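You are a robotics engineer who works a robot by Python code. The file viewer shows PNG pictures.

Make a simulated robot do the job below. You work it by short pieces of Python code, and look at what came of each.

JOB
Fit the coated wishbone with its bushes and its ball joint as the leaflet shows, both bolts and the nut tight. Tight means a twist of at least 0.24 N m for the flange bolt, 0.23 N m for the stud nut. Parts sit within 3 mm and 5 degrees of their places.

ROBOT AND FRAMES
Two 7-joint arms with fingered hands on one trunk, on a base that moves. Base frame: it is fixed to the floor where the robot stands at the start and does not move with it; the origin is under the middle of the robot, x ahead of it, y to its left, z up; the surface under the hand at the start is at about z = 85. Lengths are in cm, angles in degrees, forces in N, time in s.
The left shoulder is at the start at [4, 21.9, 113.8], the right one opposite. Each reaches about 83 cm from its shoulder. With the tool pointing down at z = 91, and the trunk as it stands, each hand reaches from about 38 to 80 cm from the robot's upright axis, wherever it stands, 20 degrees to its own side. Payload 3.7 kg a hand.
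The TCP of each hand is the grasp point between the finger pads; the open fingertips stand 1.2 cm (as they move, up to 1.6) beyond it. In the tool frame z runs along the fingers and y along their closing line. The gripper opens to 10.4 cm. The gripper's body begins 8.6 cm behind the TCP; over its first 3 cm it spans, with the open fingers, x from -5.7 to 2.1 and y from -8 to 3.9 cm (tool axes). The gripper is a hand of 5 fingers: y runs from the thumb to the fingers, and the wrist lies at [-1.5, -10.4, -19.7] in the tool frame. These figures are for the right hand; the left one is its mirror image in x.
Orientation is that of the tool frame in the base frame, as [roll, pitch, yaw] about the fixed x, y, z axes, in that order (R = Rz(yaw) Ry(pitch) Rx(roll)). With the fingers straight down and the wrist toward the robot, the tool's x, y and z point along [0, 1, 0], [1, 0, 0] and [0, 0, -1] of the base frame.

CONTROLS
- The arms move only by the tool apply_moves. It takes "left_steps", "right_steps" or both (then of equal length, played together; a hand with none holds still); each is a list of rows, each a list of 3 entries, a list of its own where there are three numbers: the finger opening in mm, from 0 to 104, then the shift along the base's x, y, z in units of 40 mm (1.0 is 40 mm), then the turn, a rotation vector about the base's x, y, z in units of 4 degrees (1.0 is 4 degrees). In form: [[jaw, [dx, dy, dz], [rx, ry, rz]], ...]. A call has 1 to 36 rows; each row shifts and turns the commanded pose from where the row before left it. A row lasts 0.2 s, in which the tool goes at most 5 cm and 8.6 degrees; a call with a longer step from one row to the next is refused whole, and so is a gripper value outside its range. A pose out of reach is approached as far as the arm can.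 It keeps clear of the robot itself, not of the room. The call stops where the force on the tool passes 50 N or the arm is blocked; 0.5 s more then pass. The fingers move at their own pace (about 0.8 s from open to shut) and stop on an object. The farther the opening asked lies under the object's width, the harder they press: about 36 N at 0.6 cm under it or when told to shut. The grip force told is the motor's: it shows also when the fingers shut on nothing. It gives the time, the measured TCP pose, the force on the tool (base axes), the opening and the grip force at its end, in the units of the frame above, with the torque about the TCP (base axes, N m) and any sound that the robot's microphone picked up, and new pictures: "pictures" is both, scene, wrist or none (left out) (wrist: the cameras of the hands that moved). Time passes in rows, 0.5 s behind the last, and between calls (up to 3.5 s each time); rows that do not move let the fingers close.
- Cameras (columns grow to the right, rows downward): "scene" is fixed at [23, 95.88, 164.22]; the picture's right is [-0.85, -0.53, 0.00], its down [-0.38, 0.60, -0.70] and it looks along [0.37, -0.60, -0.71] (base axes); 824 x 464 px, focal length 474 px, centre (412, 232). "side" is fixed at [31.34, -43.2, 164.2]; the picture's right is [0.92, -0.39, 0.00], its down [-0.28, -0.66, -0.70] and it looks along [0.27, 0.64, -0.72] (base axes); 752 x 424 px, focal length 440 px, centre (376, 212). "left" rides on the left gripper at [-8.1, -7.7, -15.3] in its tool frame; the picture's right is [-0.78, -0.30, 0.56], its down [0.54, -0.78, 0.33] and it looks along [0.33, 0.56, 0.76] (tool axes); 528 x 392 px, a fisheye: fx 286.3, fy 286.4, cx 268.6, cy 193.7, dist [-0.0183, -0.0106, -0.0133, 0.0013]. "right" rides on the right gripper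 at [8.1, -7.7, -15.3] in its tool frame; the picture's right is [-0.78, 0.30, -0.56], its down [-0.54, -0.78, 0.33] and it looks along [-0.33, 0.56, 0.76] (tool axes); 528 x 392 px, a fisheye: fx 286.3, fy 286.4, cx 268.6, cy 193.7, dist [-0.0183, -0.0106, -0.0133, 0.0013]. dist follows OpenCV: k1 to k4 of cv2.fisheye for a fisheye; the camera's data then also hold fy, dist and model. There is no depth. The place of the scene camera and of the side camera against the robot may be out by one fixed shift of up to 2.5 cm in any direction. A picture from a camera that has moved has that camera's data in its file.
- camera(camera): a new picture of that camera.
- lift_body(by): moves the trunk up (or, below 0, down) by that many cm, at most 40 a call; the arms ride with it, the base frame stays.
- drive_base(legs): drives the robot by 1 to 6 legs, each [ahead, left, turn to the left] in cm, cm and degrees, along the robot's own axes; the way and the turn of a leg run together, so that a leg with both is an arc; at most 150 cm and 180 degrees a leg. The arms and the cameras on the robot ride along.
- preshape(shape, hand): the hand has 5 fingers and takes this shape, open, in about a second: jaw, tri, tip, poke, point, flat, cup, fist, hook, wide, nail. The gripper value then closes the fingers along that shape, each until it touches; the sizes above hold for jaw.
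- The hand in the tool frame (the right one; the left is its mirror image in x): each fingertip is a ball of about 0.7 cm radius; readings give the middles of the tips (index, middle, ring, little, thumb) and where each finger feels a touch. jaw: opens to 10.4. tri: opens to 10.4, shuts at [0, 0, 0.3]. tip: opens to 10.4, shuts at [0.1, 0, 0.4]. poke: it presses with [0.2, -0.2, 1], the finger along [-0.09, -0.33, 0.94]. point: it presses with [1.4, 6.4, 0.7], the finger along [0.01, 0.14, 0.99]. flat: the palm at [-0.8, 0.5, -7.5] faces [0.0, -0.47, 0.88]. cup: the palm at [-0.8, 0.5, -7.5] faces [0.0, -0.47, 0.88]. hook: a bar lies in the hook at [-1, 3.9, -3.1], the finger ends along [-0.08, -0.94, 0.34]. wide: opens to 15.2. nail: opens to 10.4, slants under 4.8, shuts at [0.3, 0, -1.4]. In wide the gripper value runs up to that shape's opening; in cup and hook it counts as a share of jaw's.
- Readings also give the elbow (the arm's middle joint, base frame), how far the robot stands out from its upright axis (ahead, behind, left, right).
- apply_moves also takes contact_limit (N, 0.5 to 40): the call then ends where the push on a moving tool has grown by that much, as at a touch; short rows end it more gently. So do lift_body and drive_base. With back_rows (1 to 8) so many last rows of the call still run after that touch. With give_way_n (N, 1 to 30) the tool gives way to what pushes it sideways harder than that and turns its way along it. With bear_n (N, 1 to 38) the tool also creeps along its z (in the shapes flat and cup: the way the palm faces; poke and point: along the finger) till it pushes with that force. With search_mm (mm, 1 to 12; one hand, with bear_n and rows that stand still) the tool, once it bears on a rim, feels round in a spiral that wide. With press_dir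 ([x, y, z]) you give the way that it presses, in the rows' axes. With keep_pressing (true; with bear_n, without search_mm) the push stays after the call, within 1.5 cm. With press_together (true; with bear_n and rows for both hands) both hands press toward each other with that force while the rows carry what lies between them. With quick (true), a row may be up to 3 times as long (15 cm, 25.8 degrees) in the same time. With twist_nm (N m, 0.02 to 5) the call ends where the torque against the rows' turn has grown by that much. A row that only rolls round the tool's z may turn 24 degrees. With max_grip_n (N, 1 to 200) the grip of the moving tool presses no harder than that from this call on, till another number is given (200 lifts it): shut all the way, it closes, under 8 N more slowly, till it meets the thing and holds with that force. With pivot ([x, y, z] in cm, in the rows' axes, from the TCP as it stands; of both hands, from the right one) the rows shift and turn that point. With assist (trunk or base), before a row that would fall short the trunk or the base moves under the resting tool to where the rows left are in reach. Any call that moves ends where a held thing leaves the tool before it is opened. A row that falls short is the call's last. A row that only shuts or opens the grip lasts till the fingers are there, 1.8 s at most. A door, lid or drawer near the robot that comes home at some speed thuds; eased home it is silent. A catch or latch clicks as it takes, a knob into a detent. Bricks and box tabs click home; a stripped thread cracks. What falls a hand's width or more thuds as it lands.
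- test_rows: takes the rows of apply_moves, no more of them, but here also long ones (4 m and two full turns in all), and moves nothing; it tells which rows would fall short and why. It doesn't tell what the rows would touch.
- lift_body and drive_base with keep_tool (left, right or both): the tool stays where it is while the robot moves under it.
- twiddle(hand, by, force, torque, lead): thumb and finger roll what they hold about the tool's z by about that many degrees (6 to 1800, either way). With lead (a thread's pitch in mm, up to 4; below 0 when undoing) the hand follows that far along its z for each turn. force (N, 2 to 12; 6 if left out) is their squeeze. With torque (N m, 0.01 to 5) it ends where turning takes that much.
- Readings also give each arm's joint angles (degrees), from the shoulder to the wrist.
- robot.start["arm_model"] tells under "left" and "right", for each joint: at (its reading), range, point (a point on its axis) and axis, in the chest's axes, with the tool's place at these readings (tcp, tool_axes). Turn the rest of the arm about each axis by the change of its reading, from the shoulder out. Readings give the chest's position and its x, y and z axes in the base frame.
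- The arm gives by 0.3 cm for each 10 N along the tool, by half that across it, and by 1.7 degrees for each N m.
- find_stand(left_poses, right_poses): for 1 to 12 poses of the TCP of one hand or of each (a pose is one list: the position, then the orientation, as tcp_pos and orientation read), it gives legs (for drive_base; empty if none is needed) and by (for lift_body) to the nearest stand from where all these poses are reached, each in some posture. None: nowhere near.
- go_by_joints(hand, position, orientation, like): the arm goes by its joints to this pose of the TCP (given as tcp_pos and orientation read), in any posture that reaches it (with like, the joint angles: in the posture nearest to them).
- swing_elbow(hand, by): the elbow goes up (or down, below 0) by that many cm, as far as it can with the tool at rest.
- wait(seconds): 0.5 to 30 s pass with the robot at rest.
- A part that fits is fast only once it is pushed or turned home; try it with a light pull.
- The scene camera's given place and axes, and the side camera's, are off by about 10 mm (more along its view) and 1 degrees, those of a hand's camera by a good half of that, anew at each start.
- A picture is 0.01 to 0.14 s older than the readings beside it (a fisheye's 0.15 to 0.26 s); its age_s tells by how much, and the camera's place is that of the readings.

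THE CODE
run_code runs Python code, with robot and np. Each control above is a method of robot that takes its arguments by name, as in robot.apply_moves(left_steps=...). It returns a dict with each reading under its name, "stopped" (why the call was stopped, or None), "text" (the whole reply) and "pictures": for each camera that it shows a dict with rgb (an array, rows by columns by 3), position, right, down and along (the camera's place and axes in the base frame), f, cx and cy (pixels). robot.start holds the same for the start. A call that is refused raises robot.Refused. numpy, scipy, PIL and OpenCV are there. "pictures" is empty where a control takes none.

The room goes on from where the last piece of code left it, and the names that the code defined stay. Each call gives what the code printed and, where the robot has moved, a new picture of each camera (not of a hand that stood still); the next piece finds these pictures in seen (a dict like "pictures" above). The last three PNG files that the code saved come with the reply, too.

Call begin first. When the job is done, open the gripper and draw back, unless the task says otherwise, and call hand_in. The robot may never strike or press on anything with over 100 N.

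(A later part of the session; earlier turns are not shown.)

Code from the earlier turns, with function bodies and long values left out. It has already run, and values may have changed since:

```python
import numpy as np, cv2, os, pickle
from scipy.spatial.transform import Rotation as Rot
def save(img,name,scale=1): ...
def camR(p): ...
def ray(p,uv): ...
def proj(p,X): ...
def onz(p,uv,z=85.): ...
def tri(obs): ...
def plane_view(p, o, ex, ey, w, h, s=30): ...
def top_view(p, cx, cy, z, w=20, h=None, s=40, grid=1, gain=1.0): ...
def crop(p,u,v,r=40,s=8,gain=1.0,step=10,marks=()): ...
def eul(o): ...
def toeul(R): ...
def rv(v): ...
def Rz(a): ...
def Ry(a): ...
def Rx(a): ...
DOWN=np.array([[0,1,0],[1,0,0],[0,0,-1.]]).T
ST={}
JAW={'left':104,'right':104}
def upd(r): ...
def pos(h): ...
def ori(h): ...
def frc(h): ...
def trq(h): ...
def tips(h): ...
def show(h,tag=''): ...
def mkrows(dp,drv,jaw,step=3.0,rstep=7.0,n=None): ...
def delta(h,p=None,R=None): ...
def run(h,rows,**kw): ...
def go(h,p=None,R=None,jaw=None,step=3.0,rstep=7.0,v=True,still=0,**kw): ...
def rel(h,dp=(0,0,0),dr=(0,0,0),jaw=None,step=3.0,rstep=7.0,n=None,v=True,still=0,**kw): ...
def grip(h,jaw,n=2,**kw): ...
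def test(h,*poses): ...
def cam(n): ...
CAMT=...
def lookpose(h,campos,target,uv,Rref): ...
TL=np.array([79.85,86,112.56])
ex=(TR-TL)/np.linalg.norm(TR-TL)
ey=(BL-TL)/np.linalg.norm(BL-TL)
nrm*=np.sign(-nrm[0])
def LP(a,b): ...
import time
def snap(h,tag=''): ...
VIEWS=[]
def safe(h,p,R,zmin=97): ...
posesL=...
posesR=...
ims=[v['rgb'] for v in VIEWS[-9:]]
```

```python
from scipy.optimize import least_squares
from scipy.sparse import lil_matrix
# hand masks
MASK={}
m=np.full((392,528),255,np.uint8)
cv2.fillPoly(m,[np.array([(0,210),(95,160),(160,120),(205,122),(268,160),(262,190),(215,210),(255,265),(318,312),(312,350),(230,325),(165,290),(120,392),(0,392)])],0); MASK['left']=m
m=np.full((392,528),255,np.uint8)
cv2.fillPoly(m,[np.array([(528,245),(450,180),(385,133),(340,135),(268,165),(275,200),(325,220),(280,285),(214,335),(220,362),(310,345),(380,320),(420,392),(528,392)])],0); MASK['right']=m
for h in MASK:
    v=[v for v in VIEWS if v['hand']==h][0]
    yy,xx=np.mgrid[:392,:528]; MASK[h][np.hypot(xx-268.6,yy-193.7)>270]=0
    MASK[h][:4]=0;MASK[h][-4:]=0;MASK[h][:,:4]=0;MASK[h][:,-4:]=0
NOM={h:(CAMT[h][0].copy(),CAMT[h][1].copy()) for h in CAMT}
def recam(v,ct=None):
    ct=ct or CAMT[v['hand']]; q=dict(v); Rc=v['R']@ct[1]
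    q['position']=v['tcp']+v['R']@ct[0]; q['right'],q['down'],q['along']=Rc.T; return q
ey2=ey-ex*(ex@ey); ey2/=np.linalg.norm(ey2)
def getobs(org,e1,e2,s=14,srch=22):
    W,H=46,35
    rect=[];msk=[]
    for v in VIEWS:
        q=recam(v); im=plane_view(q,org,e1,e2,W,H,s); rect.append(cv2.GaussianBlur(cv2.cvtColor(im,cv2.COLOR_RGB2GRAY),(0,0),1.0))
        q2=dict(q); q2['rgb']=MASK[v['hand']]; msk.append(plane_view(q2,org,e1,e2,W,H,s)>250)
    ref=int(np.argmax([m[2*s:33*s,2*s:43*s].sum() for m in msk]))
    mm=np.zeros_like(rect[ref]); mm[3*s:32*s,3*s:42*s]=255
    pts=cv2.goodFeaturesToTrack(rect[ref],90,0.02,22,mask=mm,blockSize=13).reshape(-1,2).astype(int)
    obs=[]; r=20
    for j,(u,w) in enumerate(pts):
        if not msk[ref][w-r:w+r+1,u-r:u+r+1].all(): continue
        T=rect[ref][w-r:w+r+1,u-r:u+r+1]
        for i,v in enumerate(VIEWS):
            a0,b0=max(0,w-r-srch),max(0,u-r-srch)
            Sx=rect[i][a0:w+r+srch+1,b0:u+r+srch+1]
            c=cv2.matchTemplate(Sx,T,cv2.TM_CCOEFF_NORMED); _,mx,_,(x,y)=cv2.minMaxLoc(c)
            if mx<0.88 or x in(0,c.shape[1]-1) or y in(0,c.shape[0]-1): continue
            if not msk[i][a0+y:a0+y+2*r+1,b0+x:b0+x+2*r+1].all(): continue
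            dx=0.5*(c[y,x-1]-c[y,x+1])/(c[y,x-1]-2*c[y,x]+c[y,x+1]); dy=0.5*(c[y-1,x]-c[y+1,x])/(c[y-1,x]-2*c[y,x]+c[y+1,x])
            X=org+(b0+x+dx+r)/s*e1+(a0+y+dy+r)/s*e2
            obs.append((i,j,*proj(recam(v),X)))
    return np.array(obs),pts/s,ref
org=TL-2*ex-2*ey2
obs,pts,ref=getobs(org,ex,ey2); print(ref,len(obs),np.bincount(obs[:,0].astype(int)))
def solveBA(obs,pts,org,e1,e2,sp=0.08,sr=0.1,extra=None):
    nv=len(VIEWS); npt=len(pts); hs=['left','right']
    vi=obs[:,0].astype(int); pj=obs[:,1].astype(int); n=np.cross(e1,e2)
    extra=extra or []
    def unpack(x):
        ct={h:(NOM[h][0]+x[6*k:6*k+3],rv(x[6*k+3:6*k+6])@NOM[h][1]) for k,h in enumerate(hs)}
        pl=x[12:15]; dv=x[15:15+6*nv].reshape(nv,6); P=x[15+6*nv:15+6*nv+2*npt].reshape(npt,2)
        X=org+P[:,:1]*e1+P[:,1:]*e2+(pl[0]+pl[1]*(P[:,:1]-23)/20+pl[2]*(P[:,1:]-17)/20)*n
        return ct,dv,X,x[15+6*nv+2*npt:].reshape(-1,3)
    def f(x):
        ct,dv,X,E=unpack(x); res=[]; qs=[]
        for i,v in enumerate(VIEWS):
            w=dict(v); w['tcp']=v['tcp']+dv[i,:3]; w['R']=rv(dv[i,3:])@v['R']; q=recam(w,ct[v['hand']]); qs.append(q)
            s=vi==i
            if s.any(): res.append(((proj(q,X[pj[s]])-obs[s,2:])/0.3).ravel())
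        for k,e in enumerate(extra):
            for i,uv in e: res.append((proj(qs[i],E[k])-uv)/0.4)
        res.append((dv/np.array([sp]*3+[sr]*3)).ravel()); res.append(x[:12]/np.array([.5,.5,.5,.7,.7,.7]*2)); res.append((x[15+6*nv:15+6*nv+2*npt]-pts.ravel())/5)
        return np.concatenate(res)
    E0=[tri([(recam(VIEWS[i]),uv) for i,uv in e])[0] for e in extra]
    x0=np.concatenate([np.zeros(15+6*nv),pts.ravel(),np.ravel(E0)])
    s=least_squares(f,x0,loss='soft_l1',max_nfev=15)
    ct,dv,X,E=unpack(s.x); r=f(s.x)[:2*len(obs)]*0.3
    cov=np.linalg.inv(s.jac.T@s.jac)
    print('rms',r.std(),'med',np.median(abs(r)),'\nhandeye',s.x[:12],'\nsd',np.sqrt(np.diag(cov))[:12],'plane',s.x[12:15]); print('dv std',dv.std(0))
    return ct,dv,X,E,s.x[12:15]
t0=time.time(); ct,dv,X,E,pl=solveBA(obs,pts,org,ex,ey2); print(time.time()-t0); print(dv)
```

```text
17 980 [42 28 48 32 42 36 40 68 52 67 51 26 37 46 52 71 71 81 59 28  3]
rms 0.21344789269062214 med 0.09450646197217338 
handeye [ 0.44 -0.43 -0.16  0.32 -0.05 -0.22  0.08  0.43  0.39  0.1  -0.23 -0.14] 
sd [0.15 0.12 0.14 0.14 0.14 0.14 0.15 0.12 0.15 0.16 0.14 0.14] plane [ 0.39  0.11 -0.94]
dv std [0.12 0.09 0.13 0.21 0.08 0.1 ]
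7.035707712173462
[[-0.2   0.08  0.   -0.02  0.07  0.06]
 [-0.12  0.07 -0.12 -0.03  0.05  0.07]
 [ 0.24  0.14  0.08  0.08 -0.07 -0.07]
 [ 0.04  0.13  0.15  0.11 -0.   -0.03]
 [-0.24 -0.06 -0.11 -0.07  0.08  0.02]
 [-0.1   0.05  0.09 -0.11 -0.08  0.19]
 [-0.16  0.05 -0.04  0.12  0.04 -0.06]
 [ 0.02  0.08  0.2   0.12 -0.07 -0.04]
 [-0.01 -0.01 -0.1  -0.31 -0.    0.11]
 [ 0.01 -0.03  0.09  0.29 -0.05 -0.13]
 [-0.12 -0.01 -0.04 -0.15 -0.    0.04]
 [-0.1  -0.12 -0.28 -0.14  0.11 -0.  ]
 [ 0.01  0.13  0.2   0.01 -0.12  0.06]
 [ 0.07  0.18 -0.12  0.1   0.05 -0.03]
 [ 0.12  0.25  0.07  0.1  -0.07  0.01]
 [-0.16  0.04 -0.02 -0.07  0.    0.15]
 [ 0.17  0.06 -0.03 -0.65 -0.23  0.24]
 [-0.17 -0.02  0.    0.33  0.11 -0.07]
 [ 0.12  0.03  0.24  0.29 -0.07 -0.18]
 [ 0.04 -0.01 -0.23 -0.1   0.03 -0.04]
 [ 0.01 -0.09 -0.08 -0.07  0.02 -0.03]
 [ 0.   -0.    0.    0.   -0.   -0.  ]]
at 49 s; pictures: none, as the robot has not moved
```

```python
tg=LP(17,8); a=lookpose('left',tg+nrm*23+np.array([0,-2,0]),tg,(360,90),Rz(25)@DOWN)
tg=LP(10,23); b=lookpose('left',tg+nrm*24+np.array([0,0,6]),tg,(360,150),Rz(10)@DOWN)
seqL=[(2,a),(3,b),(None,([52,74,108],Rz(10)@DOWN))]+[(4+i,p) for i,p in enumerate(posesL)]+[(12,([40,84,114],Rz(15)@DOWN))]
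seqR=[(13+i,p) for i,p in enumerate(posesR)]
def rvec(R): return np.degrees(Rot.from_matrix(R).as_rotvec())
for v in VIEWS: v['mtcp']=v['tcp'].copy(); v['mR']=v['R'].copy()
for i0,seq in((0,seqL),(1,seqR)):
    m,Rm=VIEWS[i0]['mtcp'],VIEWS[i0]['mR']; c,Rc=m.copy(),Rm.copy(); L=[(i0,c,Rc,m,Rm)]
    for i,(t,Rt) in seq:
        c=c+np.array(t)-m; Rc=Rt@Rm.T@Rc
        m,Rm=(VIEWS[i]['mtcp'],VIEWS[i]['mR']) if i is not None else (np.array([52.11,73.91,108.15]),eul([179.8,0.3,99.9]))
        L.append((i,c,Rc,m,Rm))
    e=np.array([l[3]-l[1] for l in L]); er=np.array([rvec(l[2].T@l[4]) for l in L])
    print(e.mean(0),e.std(0),er.mean(0),er.std(0))
    for l in L:
        if l[0] is not None: VIEWS[l[0]]['tcp']=l[1]+e.mean(0); VIEWS[l[0]]['R']=l[2]@rv(er.mean(0))
n_=np.cross(ex,ey2)
org2=org+(pl[0]+pl[1]*(-23)/20+pl[2]*(-17)/20)*n_; e1=ex+pl[1]/20*n_; e2=ey2+pl[2]/20*n_; e1/=np.linalg.norm(e1); e2-=e1*(e1@e2); e2/=np.linalg.norm(e2)
CAMT=ct
obs,pts,ref=getobs(org2,e1,e2,srch=12); print(ref,len(obs),np.bincount(obs[:,0].astype(int)))
ct,dv,X,E,pl2=solveBA(obs,pts,org2,e1,e2,sp=0.05,sr=0.08); print(dv)
```

```text
[-0.01  0.13 -0.03] [0.11 0.1  0.11] [-0.03 -0.03  0.09] [0.14 0.15 0.13]
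[-0.1  -0.03  0.1 ] [0.08 0.09 0.08] [-0.19  0.04 -0.11] [0.14 0.12 0.15]
17 978 [41 28 48 31 42 34 41 70 51 69 52 28 35 45 52 70 69 81 59 28  4]
rms 0.23373890718359344 med 0.06578085938468803 
handeye [ 0.49 -0.29 -0.09  0.35 -0.28 -0.35  0.02  0.52  0.44  0.09 -0.25 -0.28] 
sd [0.11 0.09 0.1  0.11 0.12 0.1  0.12 0.09 0.12 0.13 0.12 0.12] plane [ 0.06  0.09 -0.23]
dv std [0.12 0.09 0.08 0.17 0.07 0.12]
[[-0.14 -0.02 -0.02 -0.1   0.05  0.03]
 [-0.07  0.04 -0.11 -0.03  0.06  0.04]
 [-0.04  0.04 -0.04  0.04  0.03 -0.08]
 [ 0.15  0.12  0.09  0.08 -0.01  0.02]
 [ 0.01 -0.08 -0.01 -0.05 -0.   -0.02]
 [-0.08  0.04  0.07 -0.1  -0.07  0.2 ]
 [-0.24  0.07 -0.04 -0.03  0.08 -0.  ]
 [ 0.04 -0.09  0.05 -0.07 -0.06 -0.05]
 [-0.    0.04  0.01 -0.3  -0.06  0.16]
 [ 0.03 -0.01  0.13  0.26 -0.06 -0.11]
 [-0.07  0.18  0.11  0.03 -0.04  0.06]
 [ 0.06  0.17 -0.15 -0.03  0.08  0.07]
 [-0.1  -0.08 -0.01 -0.04  0.06 -0.08]
 [ 0.18  0.   -0.04  0.02 -0.   -0.09]
 [ 0.08  0.21  0.07  0.16 -0.02  0.01]
 [-0.12  0.2  -0.01 -0.1   0.02  0.27]
 [ 0.18  0.05  0.01 -0.6  -0.22  0.22]
 [-0.11  0.   -0.02  0.19  0.09 -0.07]
 [ 0.3  -0.02  0.2   0.21 -0.08 -0.26]
 [-0.03  0.04 -0.11  0.05  0.06 -0.  ]
 [-0.06 -0.05 -0.12 -0.09  0.05  0.02]
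 [ 0.   -0.   -0.   -0.   -0.   -0.  ]]
at 49 s; pictures: none, as the robot has not moved
```

```python
def solveBA2(obs,pts,org,e1,e2,sp=0.08,sr=0.12,sf=3,sc_=3,sk=0.01,usem=0):
    nv=len(VIEWS); npt=len(pts); hs=['left','right']
    vi=obs[:,0].astype(int); pj=obs[:,1].astype(int); n=np.cross(e1,e2); K=23
    def unpack(x):
        ct={h:(NOM[h][0]+x[6*k:6*k+3],rv(x[6*k+3:6*k+6])@NOM[h][1]) for k,h in enumerate(hs)}
        pl=x[12:15]; dv=x[K:K+6*nv].reshape(nv,6); P=x[K+6*nv:].reshape(npt,2)
        X=org+P[:,:1]*e1+P[:,1:]*e2+(pl[0]+pl[1]*(P[:,:1]-23)/20+pl[2]*(P[:,1:]-17)/20)*n
        return ct,dv,X,{h:x[15+4*k:19+4*k] for k,h in enumerate(hs)}
    def f(x):
        ct,dv,X,I=unpack(x); res=[]
        for i,v in enumerate(VIEWS):
            w=dict(v); w['tcp']=v['mtcp' if usem else 'tcp']+dv[i,:3]; w['R']=rv(dv[i,3:])@v['mR' if usem else 'R']; q=recam(w,ct[v['hand']]); k=I[v['hand']]
            q['f']+=k[0];q['fy']+=k[0];q['cx']+=k[1];q['cy']+=k[2];q['dist']=q['dist']+np.array([k[3],0,0,0])
            s=vi==i
            if s.any(): res.append(((proj(q,X[pj[s]])-obs[s,2:])/0.15).ravel())
        res.append((dv/np.array([sp]*3+[sr]*3)).ravel()); res.append(x[:12]/np.array([.5,.5,.5,.7,.7,.7]*2)); res.append((x[K+6*nv:]-pts.ravel())/5); res.append(x[15:23]/np.array([sf,sc_,sc_,sk]*2))
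        return np.concatenate(res)
    x0=np.concatenate([np.zeros(K+6*nv),pts.ravel()])
    s=least_squares(f,x0,loss='cauchy',f_scale=2,max_nfev=25)
    ct,dv,X,I=unpack(s.x); r=f(s.x)[:2*len(obs)]*0.15
    cov=np.linalg.inv(s.jac.T@s.jac); sdv=np.sqrt(np.diag(cov))
    print('cost',s.cost,'med',np.median(abs(r)),'\nhandeye',s.x[:12],'\nsd',sdv[:12],'plane',s.x[12:15],'\nintr',s.x[15:23]*np.array([1,1,1,100]*2),sdv[15:23]*np.array([1,1,1,100]*2)); print('dv std',dv.std(0))
    return ct,dv,X,I
res1=solveBA2(obs,pts,org2,e1,e2); print(res1[1])
res2=solveBA2(obs,pts,org2,e1,e2,usem=1)
res3=solveBA2(obs,pts,org2,e1,e2,sf=1e-3,sc_=1e-3,sk=1e-6)
```

```text
cost 245.7853303542599 med 0.029951239200585178 
handeye [ 0.65 -0.33 -0.05  0.33 -0.58 -0.29 -0.03  0.6   0.51  0.09 -0.32 -0.35] 
sd [0.13 0.11 0.14 0.13 0.14 0.14 0.14 0.13 0.18 0.16 0.15 0.15] plane [ 0.09  0.02 -0.25] 
intr [ 0.02  0.18  0.11 -0.01  0.06  0.08  0.21 -0.11] [0.6  0.54 0.54 0.1  1.07 0.55 0.49 0.18]
dv std [0.12 0.08 0.07 0.29 0.18 0.2 ]
[[-0.18 -0.03 -0.01 -0.08  0.07  0.08]
 [-0.03  0.11 -0.12 -0.03  0.16 -0.06]
 [ 0.02  0.04 -0.01 -0.08  0.16 -0.23]
 [ 0.18  0.05  0.07  0.13 -0.04  0.12]
 [ 0.03 -0.11 -0.03  0.   -0.06 -0.03]
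 [-0.06 -0.03  0.02 -0.07 -0.17  0.28]
 [-0.23  0.05  0.04 -0.02  0.16 -0.01]
 [ 0.04 -0.04 -0.02 -0.1  -0.22 -0.14]
 [ 0.02  0.13 -0.   -0.53 -0.06 -0.01]
 [ 0.   -0.09  0.16  0.48 -0.08  0.06]
 [-0.07  0.18  0.13  0.07 -0.04  0.  ]
 [ 0.12  0.18 -0.09  0.05  0.12  0.01]
 [-0.12 -0.04 -0.   -0.01  0.1  -0.08]
 [ 0.13 -0.03 -0.03  0.04 -0.03 -0.15]
 [ 0.19  0.08  0.03  0.24  0.02  0.18]
 [-0.06  0.07  0.06 -0.11  0.23  0.51]
 [ 0.09 -0.    0.02 -1.05 -0.65  0.28]
 [-0.25  0.09  0.01  0.09  0.06 -0.28]
 [ 0.17 -0.04  0.14  0.2  -0.22 -0.42]
 [-0.03 -0.02 -0.14  0.25  0.1   0.  ]
 [-0.03 -0.02 -0.06 -0.07  0.04  0.01]
 [-0.   -0.   -0.    0.   -0.    0.  ]]
cost 371.6964884516075 med 0.03428260311551412 
handeye [ 0.54 -0.3  -0.11  0.34 -0.4  -0.34 -0.    0.6   0.43  0.09 -0.24 -0.36] 
sd [0.14 0.11 0.15 0.14 0.14 0.13 0.14 0.13 0.19 0.16 0.15 0.14] plane [-0.02  0.05 -0.26] 
intr [-0.    0.03 -0.02 -0.07  0.08  0.03  0.06 -0.2 ] [0.59 0.54 0.54 0.1  1.03 0.55 0.48 0.17]
dv std [0.13 0.07 0.1  0.33 0.15 0.16]
cost 230.4331154128501 med 0.029905104118313375 
handeye [ 0.59 -0.4   0.21  0.38 -0.92 -0.3  -0.21  0.53  0.68  0.17 -0.53 -0.32] 
sd [0.09 0.08 0.1  0.11 0.1  0.11 0.09 0.09 0.11 0.12 0.11 0.12] plane [ 0.36 -0.06 -0.27] 
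intr [ 0.  0.  0. -0. -0.  0.  0. -0.] [0. 0. 0. 0. 0. 0. 0. 0.]
dv std [0.1  0.06 0.06 0.3  0.2  0.19]
at 49 s; pictures: none, as the robot has not moved
```

```python
CAMT=res3[0]; Xl=res3[2].copy(); dv=res3[1]
vi=obs[:,0].astype(int); pj=obs[:,1].astype(int)
def setpose(q,pos_,Rc):
    q=dict(q); q['position']=pos_; q['right'],q['down'],q['along']=Rc.T; return q
def pnp(q,X,uv,fs=0.15):
    p0=q['position'];R0=camR(q)
    s=least_squares(lambda x:(proj(setpose(q,p0+x[:3],rv(x[3:])@R0),X)-uv).ravel(),np.zeros(6),loss='cauchy',f_scale=fs)
    return setpose(q,p0+s.x[:3],rv(s.x[3:])@R0),s
use=[i for i in range(len(VIEWS)) if (vi==i).sum()>20]
Q={}
for i in use:
    w=dict(VIEWS[i]); w['tcp']=w['tcp']+dv[i,:3]; w['R']=rv(dv[i,3:])@w['R']
    Q[i],s=pnp(recam(w),Xl[pj[vi==i]],obs[vi==i,2:])
    print(i,s.x,np.sqrt(np.diag(np.linalg.inv(s.jac.T@s.jac)))*0.08,np.median(abs(s.fun)).round(3))
def handeye(use,key=('tcp','R'),sp=0.08,sr=0.2):
    def f(x,full=False):
        Rw=rv(x[15:18]); c0=np.array([70,60,100.]); out=[]
        for i in use:
            v=VIEWS[i]; k=0 if v['hand']=='left' else 1
            t=NOM[v['hand']][0]+x[6*k:6*k+3]; Rh=rv(x[6*k+3:6*k+6])@NOM[v['hand']][1]
            pc=c0+(1+x[18]/100)*Rw@(Q[i]['position']-c0)+x[12:15]; Rc=Rw@camR(Q[i])
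            Rt=Rc@Rh.T; pt=pc-Rt@t
            out.append(np.r_[pt-v[key[0]],rvec(Rt@v[key[1]].T)])
        out=np.array(out)
        if full: return out
        return np.r_[(out/np.array([sp]*3+[sr]*3)).ravel(),x[:12]/np.array([.5,.5,.5,.6,.6,.6]*2)]
    s=least_squares(f,np.zeros(19)); print(s.x,'\n',np.sqrt(np.diag(np.linalg.inv(s.jac.T@s.jac)))); o=f(s.x,True); print(o.std(0)); return s.x,o
x,o=handeye(use); print(np.c_[use,o])
x,o=handeye(use,('mtcp','mR'))
```

```text
0 [ 0.03 -0.05  0.04  0.03  0.06  0.05] [0.06 0.06 0.07 0.04 0.1  0.05] 0.019
1 [ 0.06  0.06  0.05 -0.06  0.11 -0.04] [0.07 0.04 0.04 0.04 0.09 0.05] 0.018
2 [ 0.01  0.01  0.01 -0.02  0.03 -0.02] [0.01 0.01 0.01 0.02 0.03 0.02] 0.03
3 [-0.   -0.02 -0.    0.02 -0.01  0.03] [0.01 0.02 0.03 0.02 0.06 0.04] 0.027
4 [-0.03  0.   -0.05  0.01 -0.08 -0.01] [0.03 0.03 0.04 0.03 0.06 0.04] 0.028
5 [ 0.   -0.02 -0.01  0.01 -0.01  0.02] [0.03 0.03 0.03 0.04 0.06 0.04] 0.033
6 [ 0.02 -0.02  0.04  0.01  0.06  0.02] [0.03 0.04 0.04 0.03 0.07 0.05] 0.021
7 [-0.01  0.02 -0.03 -0.01 -0.04 -0.02] [0.01 0.02 0.02 0.02 0.04 0.03] 0.027
8 [-0.01  0.02  0.   -0.02 -0.01 -0.03] [0.02 0.03 0.03 0.03 0.04 0.04] 0.039
9 [-0.01 -0.02 -0.    0.02 -0.01  0.03] [0.02 0.02 0.03 0.02 0.04 0.03] 0.033
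10 [ 0.    0.01  0.03 -0.01  0.04 -0.01] [0.03 0.03 0.04 0.02 0.06 0.04] 0.028
11 [ 0.01  0.    0.01 -0.    0.02 -0.  ] [0.04 0.05 0.05 0.04 0.07 0.07] 0.022
12 [ 0.06  0.02  0.06 -0.02  0.1  -0.01] [0.08 0.06 0.08 0.04 0.12 0.05] 0.021
13 [-0.02 -0.02 -0.05  0.03 -0.07  0.02] [0.03 0.04 0.05 0.04 0.07 0.04] 0.035
14 [ 0.07 -0.05  0.02  0.01  0.05  0.09] [0.03 0.03 0.03 0.02 0.04 0.04] 0.019
15 [ 0.01  0.02  0.05 -0.03  0.06 -0.02] [0.02 0.02 0.03 0.02 0.04 0.03] 0.022
16 [ 0.01 -0.02 -0.    0.01  0.01  0.03] [0.02 0.02 0.03 0.02 0.04 0.03] 0.036
17 [-0.01  0.02 -0.01 -0.01 -0.02 -0.02] [0.01 0.02 0.02 0.02 0.04 0.03] 0.036
18 [-0.01  0.01 -0.01 -0.   -0.02 -0.01] [0.02 0.02 0.03 0.02 0.04 0.03] 0.025
19 [-0.02 -0.07 -0.08  0.09 -0.11  0.08] [0.03 0.04 0.04 0.04 0.07 0.05] 0.029
[ 0.58 -0.39  0.15  0.42 -0.87 -0.27 -0.2   0.47  0.66  0.16 -0.58 -0.43 -0.03 -0.01  0.01  0.05  0.04 -0.03  0.05] 
 [0.07 0.07 0.09 0.12 0.1  0.1  0.07 0.07 0.09 0.12 0.11 0.11 0.07 0.06 0.09 0.09 0.11 0.09 0.17]
[0.1  0.07 0.08 0.31 0.22 0.21]
[[ 0.   -0.14 -0.05  0.02 -0.    0.14  0.12]
 [ 1.    0.05  0.13 -0.   -0.01  0.19 -0.21]
 [ 2.    0.03  0.01 -0.07 -0.12  0.25 -0.24]
 [ 3.    0.2  -0.01 -0.03  0.14 -0.06  0.2 ]
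 [ 4.    0.1  -0.13 -0.08  0.04 -0.18 -0.1 ]
 [ 5.   -0.08 -0.07 -0.01 -0.05 -0.09  0.22]
 [ 6.   -0.07 -0.    0.05 -0.04  0.14 -0.01]
 [ 7.   -0.   -0.03 -0.08 -0.13 -0.32 -0.12]
 [ 8.   -0.01  0.04 -0.01 -0.57 -0.09 -0.09]
 [ 9.   -0.   -0.02  0.06  0.51 -0.09  0.14]
 [10.   -0.13  0.1   0.2   0.07  0.02 -0.02]
 [11.    0.16  0.08  0.    0.07  0.03 -0.02]
 [12.   -0.04  0.03  0.04  0.03  0.22 -0.1 ]
 [13.    0.12 -0.03 -0.09  0.11 -0.08 -0.24]
 [14.    0.1   0.03 -0.01  0.21  0.22  0.15]
 [15.   -0.12  0.06  0.09 -0.12  0.38  0.52]
 [16.    0.06 -0.06  0.05 -1.01 -0.65  0.23]
 [17.   -0.18  0.06  0.02  0.14 -0.07 -0.28]
 [18.    0.01 -0.04  0.05  0.18 -0.08 -0.42]
 [19.   -0.03 -0.09 -0.21  0.39  0.04 -0.01]]
[ 0.44 -0.31  0.18  0.49 -0.88 -0.42 -0.26  0.62  0.68  0.27 -0.57 -0.56 -0.09 -0.05  0.05 -0.01  0.13  0.11 -0.47] 
 [0.07 0.07 0.09 0.12 0.1  0.1  0.07 0.07 0.09 0.12 0.11 0.11 0.07 0.06 0.09 0.09 0.11 0.09 0.17]
[0.09 0.1  0.07 0.33 0.19 0.2 ]
at 49 s; pictures: none, as the robot has not moved
```

```python
x,o=handeye(use)
CAMT={h:(NOM[h][0]+x[6*k:6*k+3],rv(x[6*k+3:6*k+6])@NOM[h][1]) for k,h in enumerate(['left','right'])}
pickle.dump(CAMT,open('camt.pkl','wb')); print(CAMT)
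def circ(c,n,r,N=48):
    n=np.asarray(n,float)/np.linalg.norm(n); a=np.cross(n,[0.3,0.5,0.81]); a/=np.linalg.norm(a); b=np.cross(n,a); t=np.linspace(0,2*np.pi,N,endpoint=False)
    return np.asarray(c,float)+r*(np.cos(t)[:,None]*a+np.sin(t)[:,None]*b)
def ball(q,c,r): return proj(q,circ(c,np.asarray(c)-q['position'],r))
ims=[]
for i in(9,20):
    q=recam(VIEWS[i]); T=q['tcp']+q['tips']@q['R'].T
    for k in(0,4):
        u=proj(q,T[k]); ims.append(crop(q,u[0],u[1],30,8,gain=1.5,marks=[u,ball(q,T[k],0.7)]))
save(np.vstack([np.hstack(ims[:2]),np.hstack(ims[2:])]),'a.png')
save(np.hstack([top_view(recam(VIEWS[i]),60,20,88.5,34,50,20,2,1.6) for i in(20,21)]),'b.png')
```

```text
[ 0.58 -0.39  0.15  0.42 -0.87 -0.27 -0.2   0.47  0.66  0.16 -0.58 -0.43 -0.03 -0.01  0.01  0.05  0.04 -0.03  0.05] 
 [0.07 0.07 0.09 0.12 0.1  0.1  0.07 0.07 0.09 0.12 0.11 0.11 0.07 0.06 0.09 0.09 0.11 0.09 0.17]
[0.1  0.07 0.08 0.31 0.22 0.21]
{'left': (array([ -7.76,  -7.97, -15.07]), array([[-0.78,  0.53,  0.33],
       [-0.3 , -0.78,  0.55],
       [ 0.55,  0.34,  0.77]])), 'right': (array([  7.94,  -7.17, -14.71]), array([[-0.77, -0.55, -0.34],
       [ 0.31, -0.77,  0.56],
       [-0.56,  0.32,  0.76]]))}
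at 49 s; pictures: a.png, b.png
```

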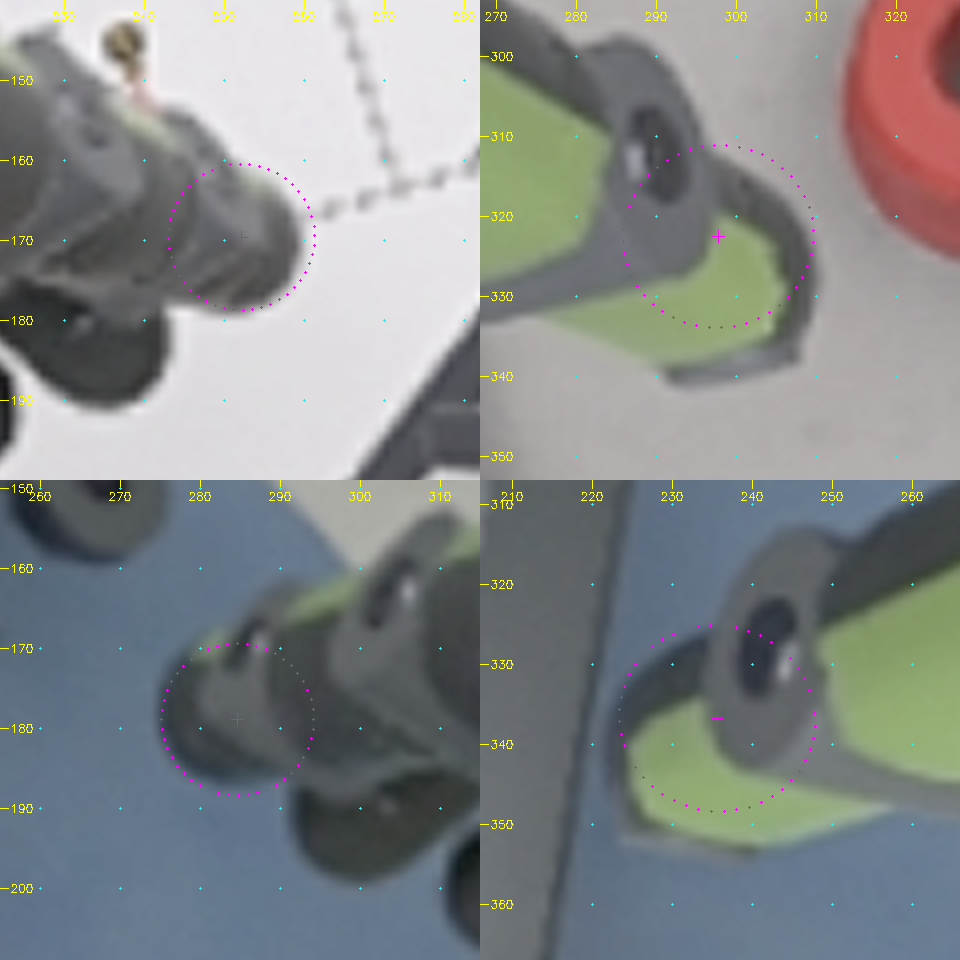

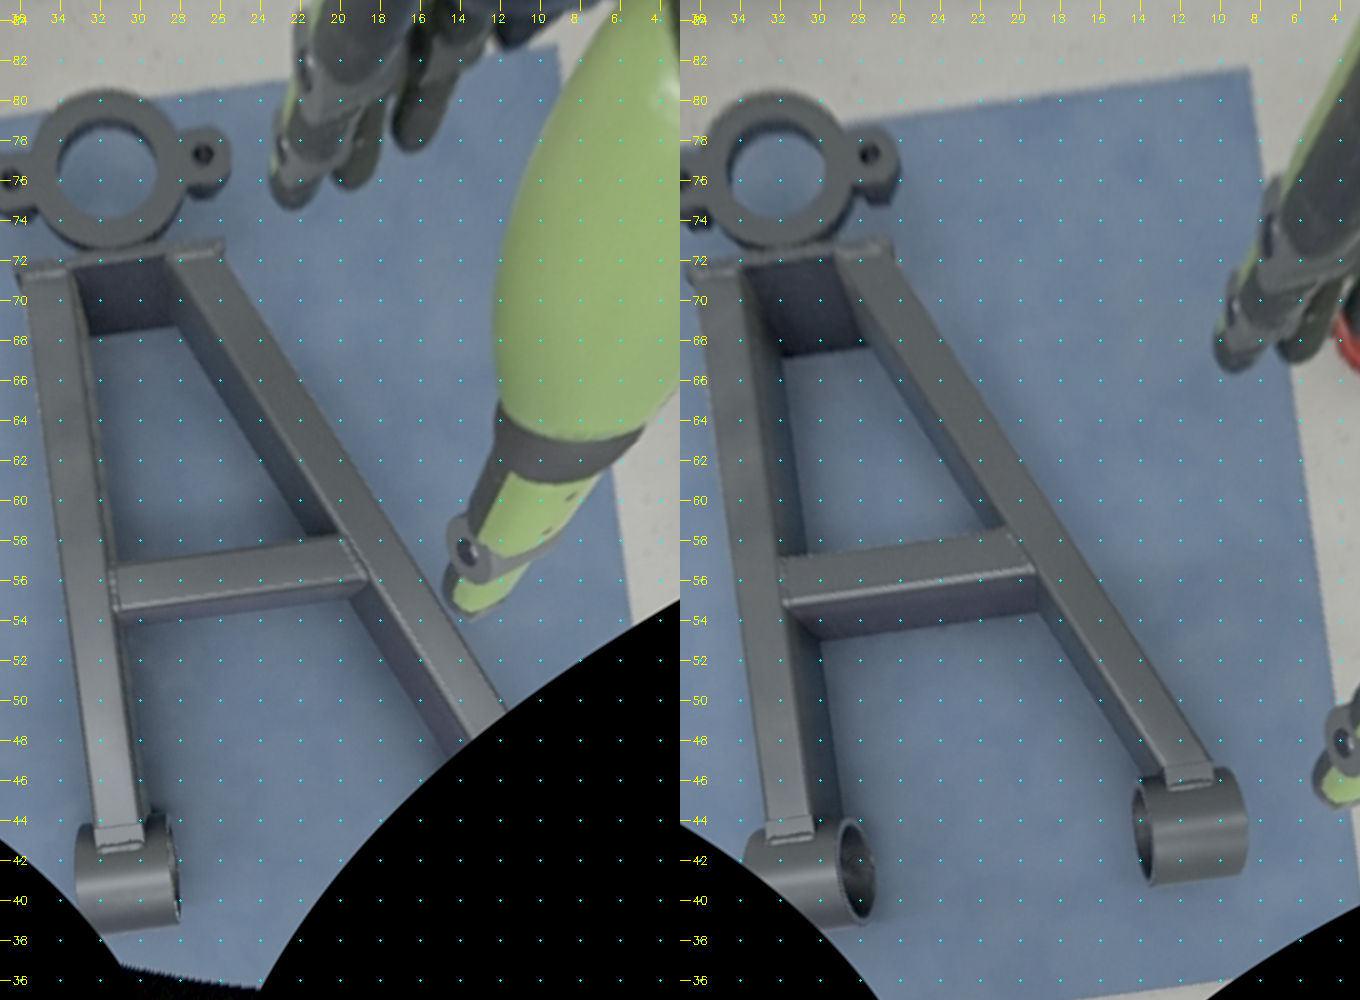

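```python
lib3 = r'''
from scipy.optimize import least_squares
from scipy.ndimage import map_coordinates
EST={}
def rvec(R): return np.degrees(Rot.from_matrix(R).as_rotvec())
def mpos(h): return np.array(ST[h+'_tcp_pos'],float)
def mori(h): return eul(ST[h+'_orientation'])
def reset_est(h=None):
    for k in ([h] if h else ['left','right']): EST[k]=[mpos(k),mori(k),1.0]
def pos(h): return EST[h][0].copy()
def ori(h): return EST[h][1].copy()
def fuse(h,moved=True):
    p,R,n=EST[h]; e=mpos(h)-p; er=rvec(mori(h)@R.T)
    if np.linalg.norm(frc(h))>3.0: return
    if np.linalg.norm(e)>0.55 or np.linalg.norm(er)>1.2: reset_est(h); return
    if moved:
        n=min(n+1,6); EST[h]=[p+e/n,rv(er/n)@R,n]
SPECIAL=('bear_n','give_way_n','search_mm','assist')
def apply(L=None,R=None,**kw):
    a={}
    if L: a['left_steps']=L
    if R: a['right_steps']=R
    r=upd(robot.apply_moves(**a,**kw))
    for h,rows in(('left',L),('right',R)):
        if not rows: continue
        JAW[h]=rows[-1][0]
        if r['stopped'] or any(k in kw for k in SPECIAL): reset_est(h); continue
        p,Rm,n=EST[h]; mv=False
        pv=None if 'pivot' not in kw else Rm.T@np.array(kw['pivot'],float)
        for row in rows:
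            R2=rv(np.array(row[2])*4)@Rm; p=p+np.array(row[1])*4
            if pv is not None: p=p+Rm@pv-R2@pv
            Rm=R2; mv=mv or np.any(row[1]) or np.any(row[2])
        EST[h]=[p,Rm,n]; fuse(h,mv)
    return r
def run(h,rows,**kw):
    r=None
    for i in range(0,len(rows),36):
        r=apply(**{h[0].upper():rows[i:i+36]},**kw)
        if r['stopped']: break
    return r
BASEKEYS=None
def extra_text(r):
    out=[]
    for l in r['text'].split('\n'):
        k=l.split(':')[0]
        if k in BASEKEYS: continue
        out.append(l)
    return ' | '.join(out)
def show(h,tag=''):
    print(tag,h[0].upper(),'p',pos(h),'dm',mpos(h)-pos(h),'o',toeul(ori(h)).round(1),'F',frc(h),'T',trq(h),'op',ST[h+'_opening'],'g',ST[h+'_grip_force'],extra_text(ST))
def shape(h,s):
    r=upd(robot.preshape(shape=s,hand=h)); JAW[h]=min(104,round(ST[h+'_opening']*10)) if s!='wide' else 152; fuse(h,False); print(h,s,ST[h+'_opening'],ST[h+'_fingertips'],r['stopped']); return r
def drive(legs,**kw):
    r=upd(robot.drive_base(legs=legs,**kw)); reset_est(); print('base',ST['robot x, y, heading'],r['stopped'],extra_text(r)); return r
def drive_to(x,y,hd,**kw):
    x0,y0,h0=ST['robot x, y, heading']; d=Rz(-h0)@np.array([x-x0,y-y0,0])
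    legs=[[float(d[0]),float(d[1]),0.]]
    if abs(hd-h0)>1: legs.append([0,0,float(hd-h0)])
    return drive(legs,**kw)
def lift(by,**kw):
    r=upd(robot.lift_body(by=by,**kw)); reset_est(); print('chest',ST['chest position'],r['stopped']); return r
def wait(s=0.6): return upd(robot.wait(seconds=s))
def recam(v,ct=None):
    ct=ct or CAMT[v['hand']]; q=dict(v); Rc=v['R']@ct[1]
    q['position']=v['tcp']+v['R']@ct[0]; q['right'],q['down'],q['along']=Rc.T; return q
def setpose(q,pos_,Rc):
    q=dict(q); q['position']=pos_; q['right'],q['down'],q['along']=Rc.T; return q
def snap(h,tag=''):
    r=robot.camera(camera=h); p=dict(r['pictures'][h])
    loaded=np.linalg.norm(frc(h))>3.0
    p['tcp']=mpos(h) if loaded else pos(h); p['R']=mori(h) if loaded else ori(h); p['hand']=h; p['tag']=tag; p['tips']=np.array(ST[h+'_fingertips']); p['base']=ST['robot x, y, heading']; p['q']=ST[h+'_joint angles']
    p=recam(p); p['i']=len(VIEWS); VIEWS.append(p); return p
def toolcam(q):
    return setpose(q,*CAMT[q['hand']])
def circ(c,n,r,N=48):
    n=np.asarray(n,float)/np.linalg.norm(n); a=np.cross(n,[0.3,0.5,0.81]); a/=np.linalg.norm(a); b=np.cross(n,a); t=np.linspace(0,2*np.pi,N,endpoint=False)
    return np.asarray(c,float)+r*(np.cos(t)[:,None]*a+np.sin(t)[:,None]*b)
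def ball(q,c,r): return proj(q,circ(c,np.asarray(c)-q['position'],r))
def grid(ims,nc):
    H=max(i.shape[0] for i in ims); W=max(i.shape[1] for i in ims)
    ims=[np.pad(i,((0,H-i.shape[0]),(0,W-i.shape[1]),(0,0))) for i in ims]
    while len(ims)%nc: ims.append(ims[0]*0)
    return np.vstack([np.hstack(ims[i:i+nc]) for i in range(0,len(ims),nc)])
def pin(q,c,size=7,px=420,up=(0,0,1),gain=1.0,curves=(),pts=()):
    # virtual pinhole view centred on c; returns image
    c=np.asarray(c,float); z=c-q['position']; D=np.linalg.norm(z); z/=D
    up=np.asarray(up,float)
    if abs(up@z)>0.97: up=np.array([1.,0,0])
    x=np.cross(z,up); x/=np.linalg.norm(x); y=np.cross(z,x); s=px/size
    im=plane_view(q,c-x*size/2-y*size/2,x,y,size+1e-6,size+1e-6,s)
    if gain!=1: im=(255*(im/255.)**(1/gain)).clip(0,255).astype(np.uint8)
    def pr(X):
        d=np.asarray(X,float).reshape(-1,3)-q['position']; d=d*(D/(d@z))[:,None]; return np.stack([d@x,d@y],1)*s+px/2
    for X in curves:
        for u in pr(X): cv2.circle(im,(int(round(u[0])),int(round(u[1]))),1,(0,255,255),-1)
    for X in pts:
        for u in pr(X): cv2.drawMarker(im,(int(round(u[0])),int(round(u[1]))),(255,0,255),cv2.MARKER_CROSS,12,1)
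    cv2.putText(im,str(q.get('i','')),(4,14),0,0.5,(255,255,0),1)
    return im
def edgefit(qs,model,x0,ws=(4,2.5,1.5,1.2),prior=None,thr=4.,feat=None,verbose=True):
    # model(x,q)-> list of (points Nx3, tangents Nx3 [,polarity])
    x=np.array(x0,float); x00=x.copy()
    for w in ws:
        T=[]
        for q in qs:
            img=q['rgb'].astype(np.float32) if feat is None else feat(q['rgb'])
            if img.ndim==2: img=img[...,None]
            M=model(x,q); P=np.vstack([m[0] for m in M]); Tn=np.vstack([m[1] for m in M]); vis=np.concatenate([m[2] if len(m)>2 else np.ones(len(m[0]),bool) for m in M])
            uv=proj(q,P); t=proj(q,P+0.01*Tn)-uv; t/=np.linalg.norm(t,axis=1)[:,None]+1e-12; n=np.stack([t[:,1],-t[:,0]],1)
            ss=np.arange(-w-0.75,w+0.76,0.25); S=uv[:,None]+ss[None,:,None]*n[:,None]
            pr=np.stack([sum(map_coordinates(img[...,c],[S[...,1]+k*t[:,1:2],S[...,0]+k*t[:,0:1]],order=1,mode='nearest') for k in(-.8,0,.8))/3 for c in range(img.shape[2])],-1)
            g=np.linalg.norm(pr[:,4:]-pr[:,:-4],axis=-1)/np.sqrt(img.shape[2]); s2=ss[2:-2]
            k=np.argmax(g,1); ok=vis&(k>0)&(k<g.shape[1]-1)&(g.max(1)>thr)&(uv[:,0]>3)&(uv[:,0]<img.shape[1]-4)&(uv[:,1]>3)&(uv[:,1]<img.shape[0]-4)
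            if 'mask' in q: ok&=map_coordinates(q['mask'],[uv[:,1],uv[:,0]],order=0)>0
            gg=np.clip(g-0.7*g.max(1)[:,None],0,None)*(abs(s2[None]-s2[k][:,None])<1.3); off=(gg*s2).sum(1)/(gg.sum(1)+1e-9)
            T.append((uv+off[:,None]*n,n,ok))
        def f(x):
            r=[((proj(q,np.vstack([m[0] for m in model(x,q)]))-t)*n).sum(1)[ok] for q,(t,n,ok) in zip(qs,T)]
            if prior is not None: r.append(0.3*(x-x00)/np.array(prior,float))
            return np.concatenate(r)
        s=least_squares(f,x,loss='cauchy',f_scale=max(0.3,w/4)); x=s.x
    if verbose: print('fit',x,'n',[int(t[2].sum()) for t in T],'med',np.median(abs(s.fun)).round(2))
    return x
def C3(c,n,r,N=40,q=None,side=0):
    # side: +1 keep the half whose cylinder wall faces the camera, -1 the other half
    n=np.asarray(n,float)/np.linalg.norm(n); P=circ(c,n,r,N); d=P-np.asarray(c,float); T=np.cross(n,d)
    vis=np.ones(N,bool)
    if side: vis=side*((q['position']-P)*d).sum(1)>0
    return (P,T,vis)
def SIL(q,c0,c1,r,N=8,r1=None):
    c0=np.asarray(c0,float);c1=np.asarray(c1,float); a=c1-c0; a/=np.linalg.norm(a); r1=r if r1 is None else r1
    v=q['position']-c0; v=v-a*(a@v); D=np.linalg.norm(v); v/=D; w=np.cross(a,v); cs=min(r/D,0.999); sn=np.sqrt(1-cs*cs)
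    t=np.linspace(0.1,0.9,N)[:,None]; P=np.vstack([c0+(c1-c0)*t+(r+(r1-r)*t)*(cs*v+k*sn*w) for k in(1,-1)])
    return (P,np.tile(a,(2*N,1)),np.ones(2*N,bool))
def mcurves(M): return [m[0][m[2]] for m in M]
'''
open('lib3.py','w').write(lib3); exec(lib3)
BASEKEYS=set(l.split(':')[0] for l in robot.start['text'].split('\n'))
EST['left']=[VIEWS[12]['tcp'].copy(),VIEWS[12]['R'].copy(),5]; EST['right']=[VIEWS[21]['tcp'].copy(),VIEWS[21]['R'].copy(),5]
for i,v in enumerate(VIEWS): VIEWS[i]=recam(v); VIEWS[i]['i']=i; VIEWS[i]['mask']=MASK[v['hand']]
V=VIEWS
print('bushL',tri([(V[4],(350,235)),(V[5],(847-528,229)),(V[6],(1446-1056,200)),(V[13],(68,95))]))
print('bjtop',tri([(V[4],(466,189)),(V[5],(944-528,262)),(V[6],(1519-1056,96)),(V[13],(95,159))]))
print('sl1',tri([(V[4],(471,312)),(V[5],(891-528,362)),(V[0],(478,236)),(V[14],(596-528,150))]))
print('sl2',tri([(V[12],(516,295)),(V[0],(468,321)),(V[14],(2,126))]))
save(grid([pin(V[i],[52.5,69.3,86.5],8) for i in(4,5,6,8,13,14,15,17)],4),'a.png')
save(grid([pin(V[i],[50.5,56,88],14) for i in(4,5,6,10,13,14,16,18)],4),'b.png')
```

```text
bushL (array([53.47, 70.72, 87.01]), [0.5, 2.0, 0.3, 1.3])
bjtop (array([51.21, 57.27, 93.24]), [1.4, 2.2, 0.2, 0.7])
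sl1 (array([40.64, 60.02, 90.25]), [1.8, 0.8, 1.1, 1.2])
sl2 (array([30.73, 62.95, 90.18]), [1.0, 0.4, 1.1])
at 49 s; pictures: a.png, b.png
```

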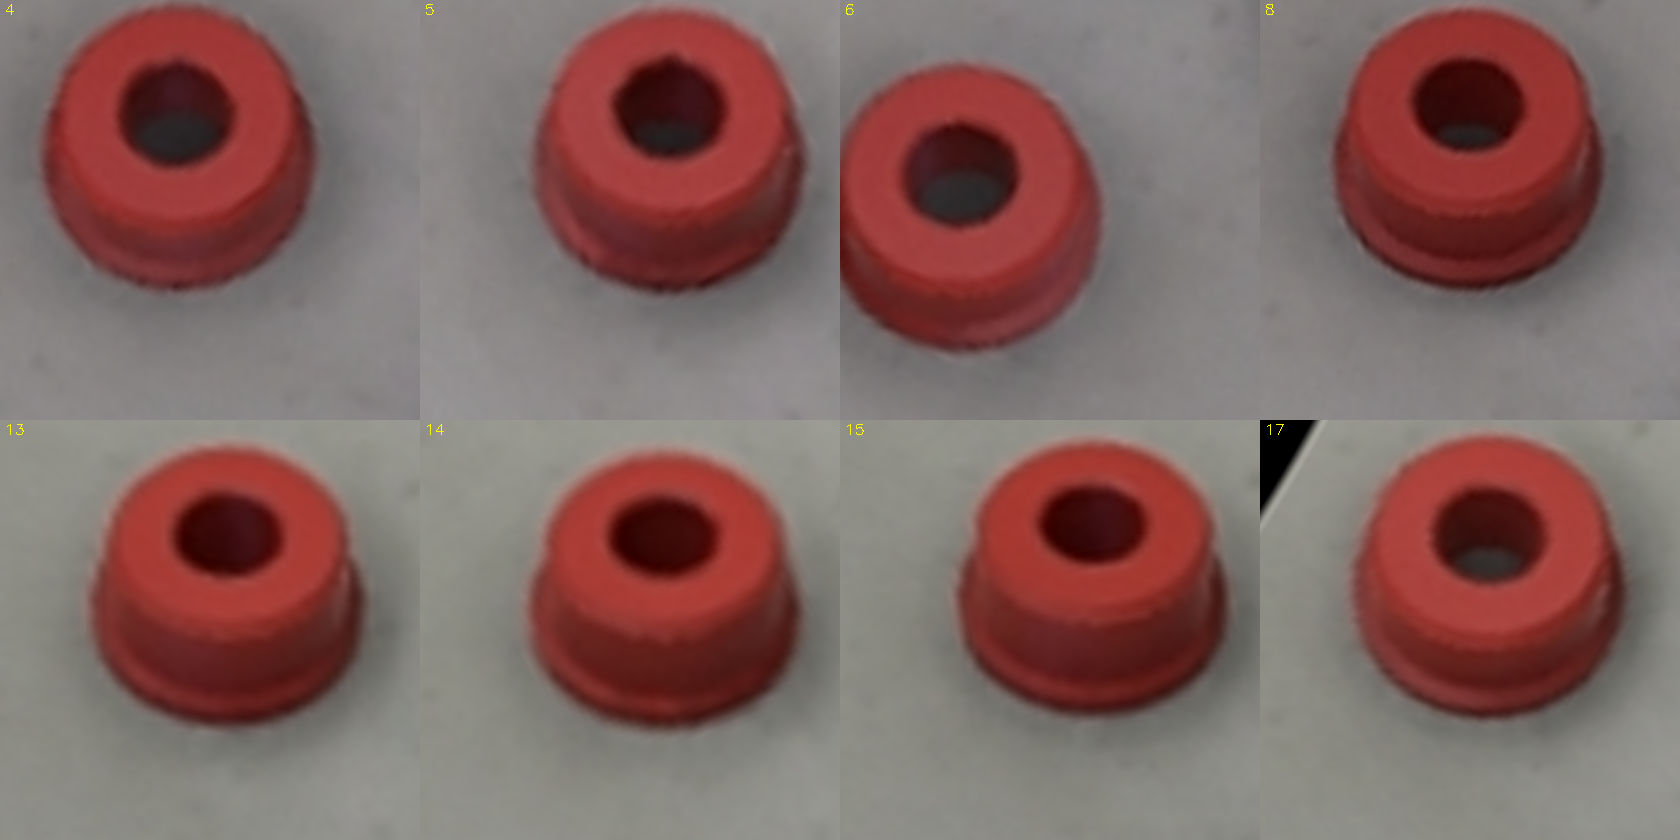

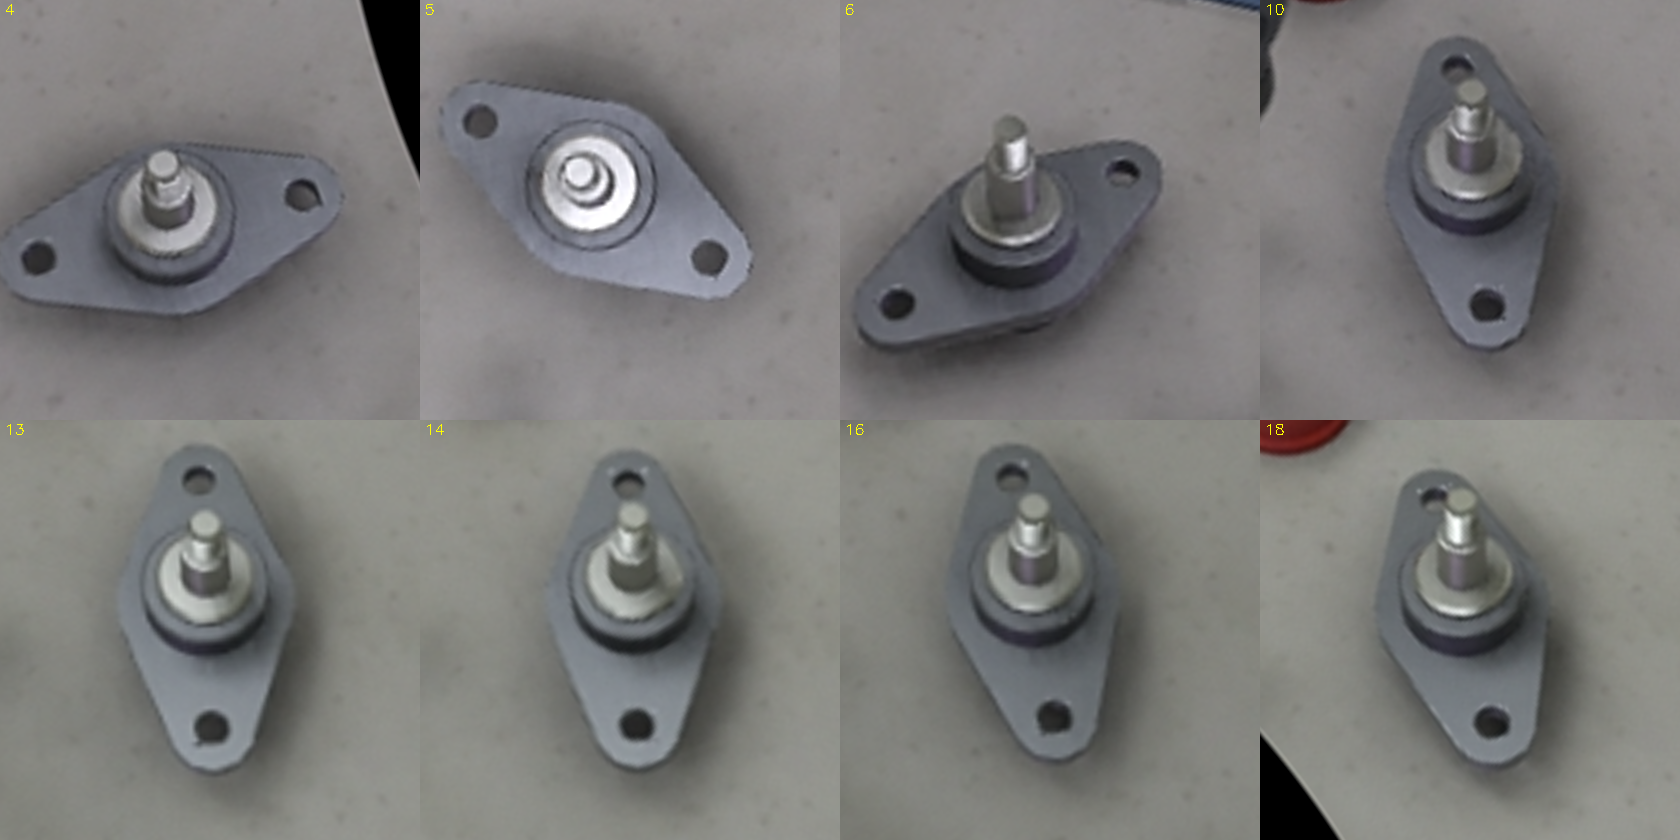

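```python
W={}
for i in Q:
    W[i]=dict(setpose(V[i],Q[i]['position']+np.array([-0.03,-0.01,0.01]),camR(Q[i])))
Z=np.array([0,0,1.])
def bush_free(x,q):
    c=np.array([x[0],x[1],x[2]]); H,rh,rb,rf,tf,rt=x[3:9]
    return [C3(c+H*Z,Z,rh,24),C3(c+H*Z,Z,rt,40,q,-1),C3(c,Z,rf,40,q,1),SIL(q,c+(H-1.4)*Z,c+(H-.3)*Z,rb,4),C3(c+tf*Z,Z,rf,40,q,1)]
qs=[W[i] for i in(4,5,6,7,8,9,13,14,15,16,17,18)]
xb=edgefit(qs,bush_free,[53.45,70.7,84.7,2.5,1.0,2.2,2.55,0.4,2.1],ws=(3,2,1.2,1,1))
save(grid([pin(W[i],[xb[0],xb[1],86],7,curves=mcurves(bush_free(xb,W[i]))) for i in(4,5,6,8,13,14,15,17)],4),'a.png')
def bj_free(x,q):
    c=np.array([x[0],x[1],0]); d=np.array([np.cos(np.radians(x[2])),np.sin(np.radians(x[2])),0])
    return [C3(c+x[3]*Z+x[4]*d,Z,x[5],16),C3(c+x[3]*Z-x[4]*d,Z,x[5],16),C3(c+x[6]*Z,Z,x[7],16),C3(c+x[3]*Z,Z,x[8],40,q,1),C3(c+x[9]*Z,Z,x[8],40),C3(c+x[9]*Z,Z,x[10],40,q,1)]
h1=tri([(W[4],(424,203)),(W[5],(921-528,242)),(W[6],(1490-1056,137))]); h2=tri([(W[4],(498,212)),(W[5],(978-528,297)),(W[6],(1540-1056,110))]); print(h1,h2)
d=h1[0]-h2[0]; c=(h1[0]+h2[0])/2
qs=[W[i] for i in(4,5,6,7,9,10,13,14,15,16,17,18,19)]
xj=edgefit(qs,bj_free,[c[0],c[1],np.degrees(np.arctan2(d[1],d[0])),c[2],np.linalg.norm(d)/2,0.55,93.3,0.5,2.1,c[2]+1.3,1.6],ws=(3,2,1.2,1,1))
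save(grid([pin(W[i],[xj[0],xj[1],89],13,curves=mcurves(bj_free(xj,W[i]))) for i in(4,5,6,10,13,14,16,18)],4),'b.png')
```

```text
fit [53.57 70.53 85.08  2.45  1.05  2.63  2.72  0.    2.24] n [87, 87, 86, 88, 88, 78, 90, 88, 88, 87, 83, 88] med 0.17
(array([53.52, 60.99, 87.58]), [0.1, 0.6, 0.6]) (array([49.18, 53.28, 87.46]), [1.8, 2.9, 3.6])
fit [51.23 57.13 59.34 87.63  4.52  0.57 93.51  0.39  2.04 89.15  1.37] n [120, 102, 109, 78, 114, 107, 113, 110, 113, 114, 117, 109, 112] med 0.26
at 49 s; pictures: a.png, b.png
```

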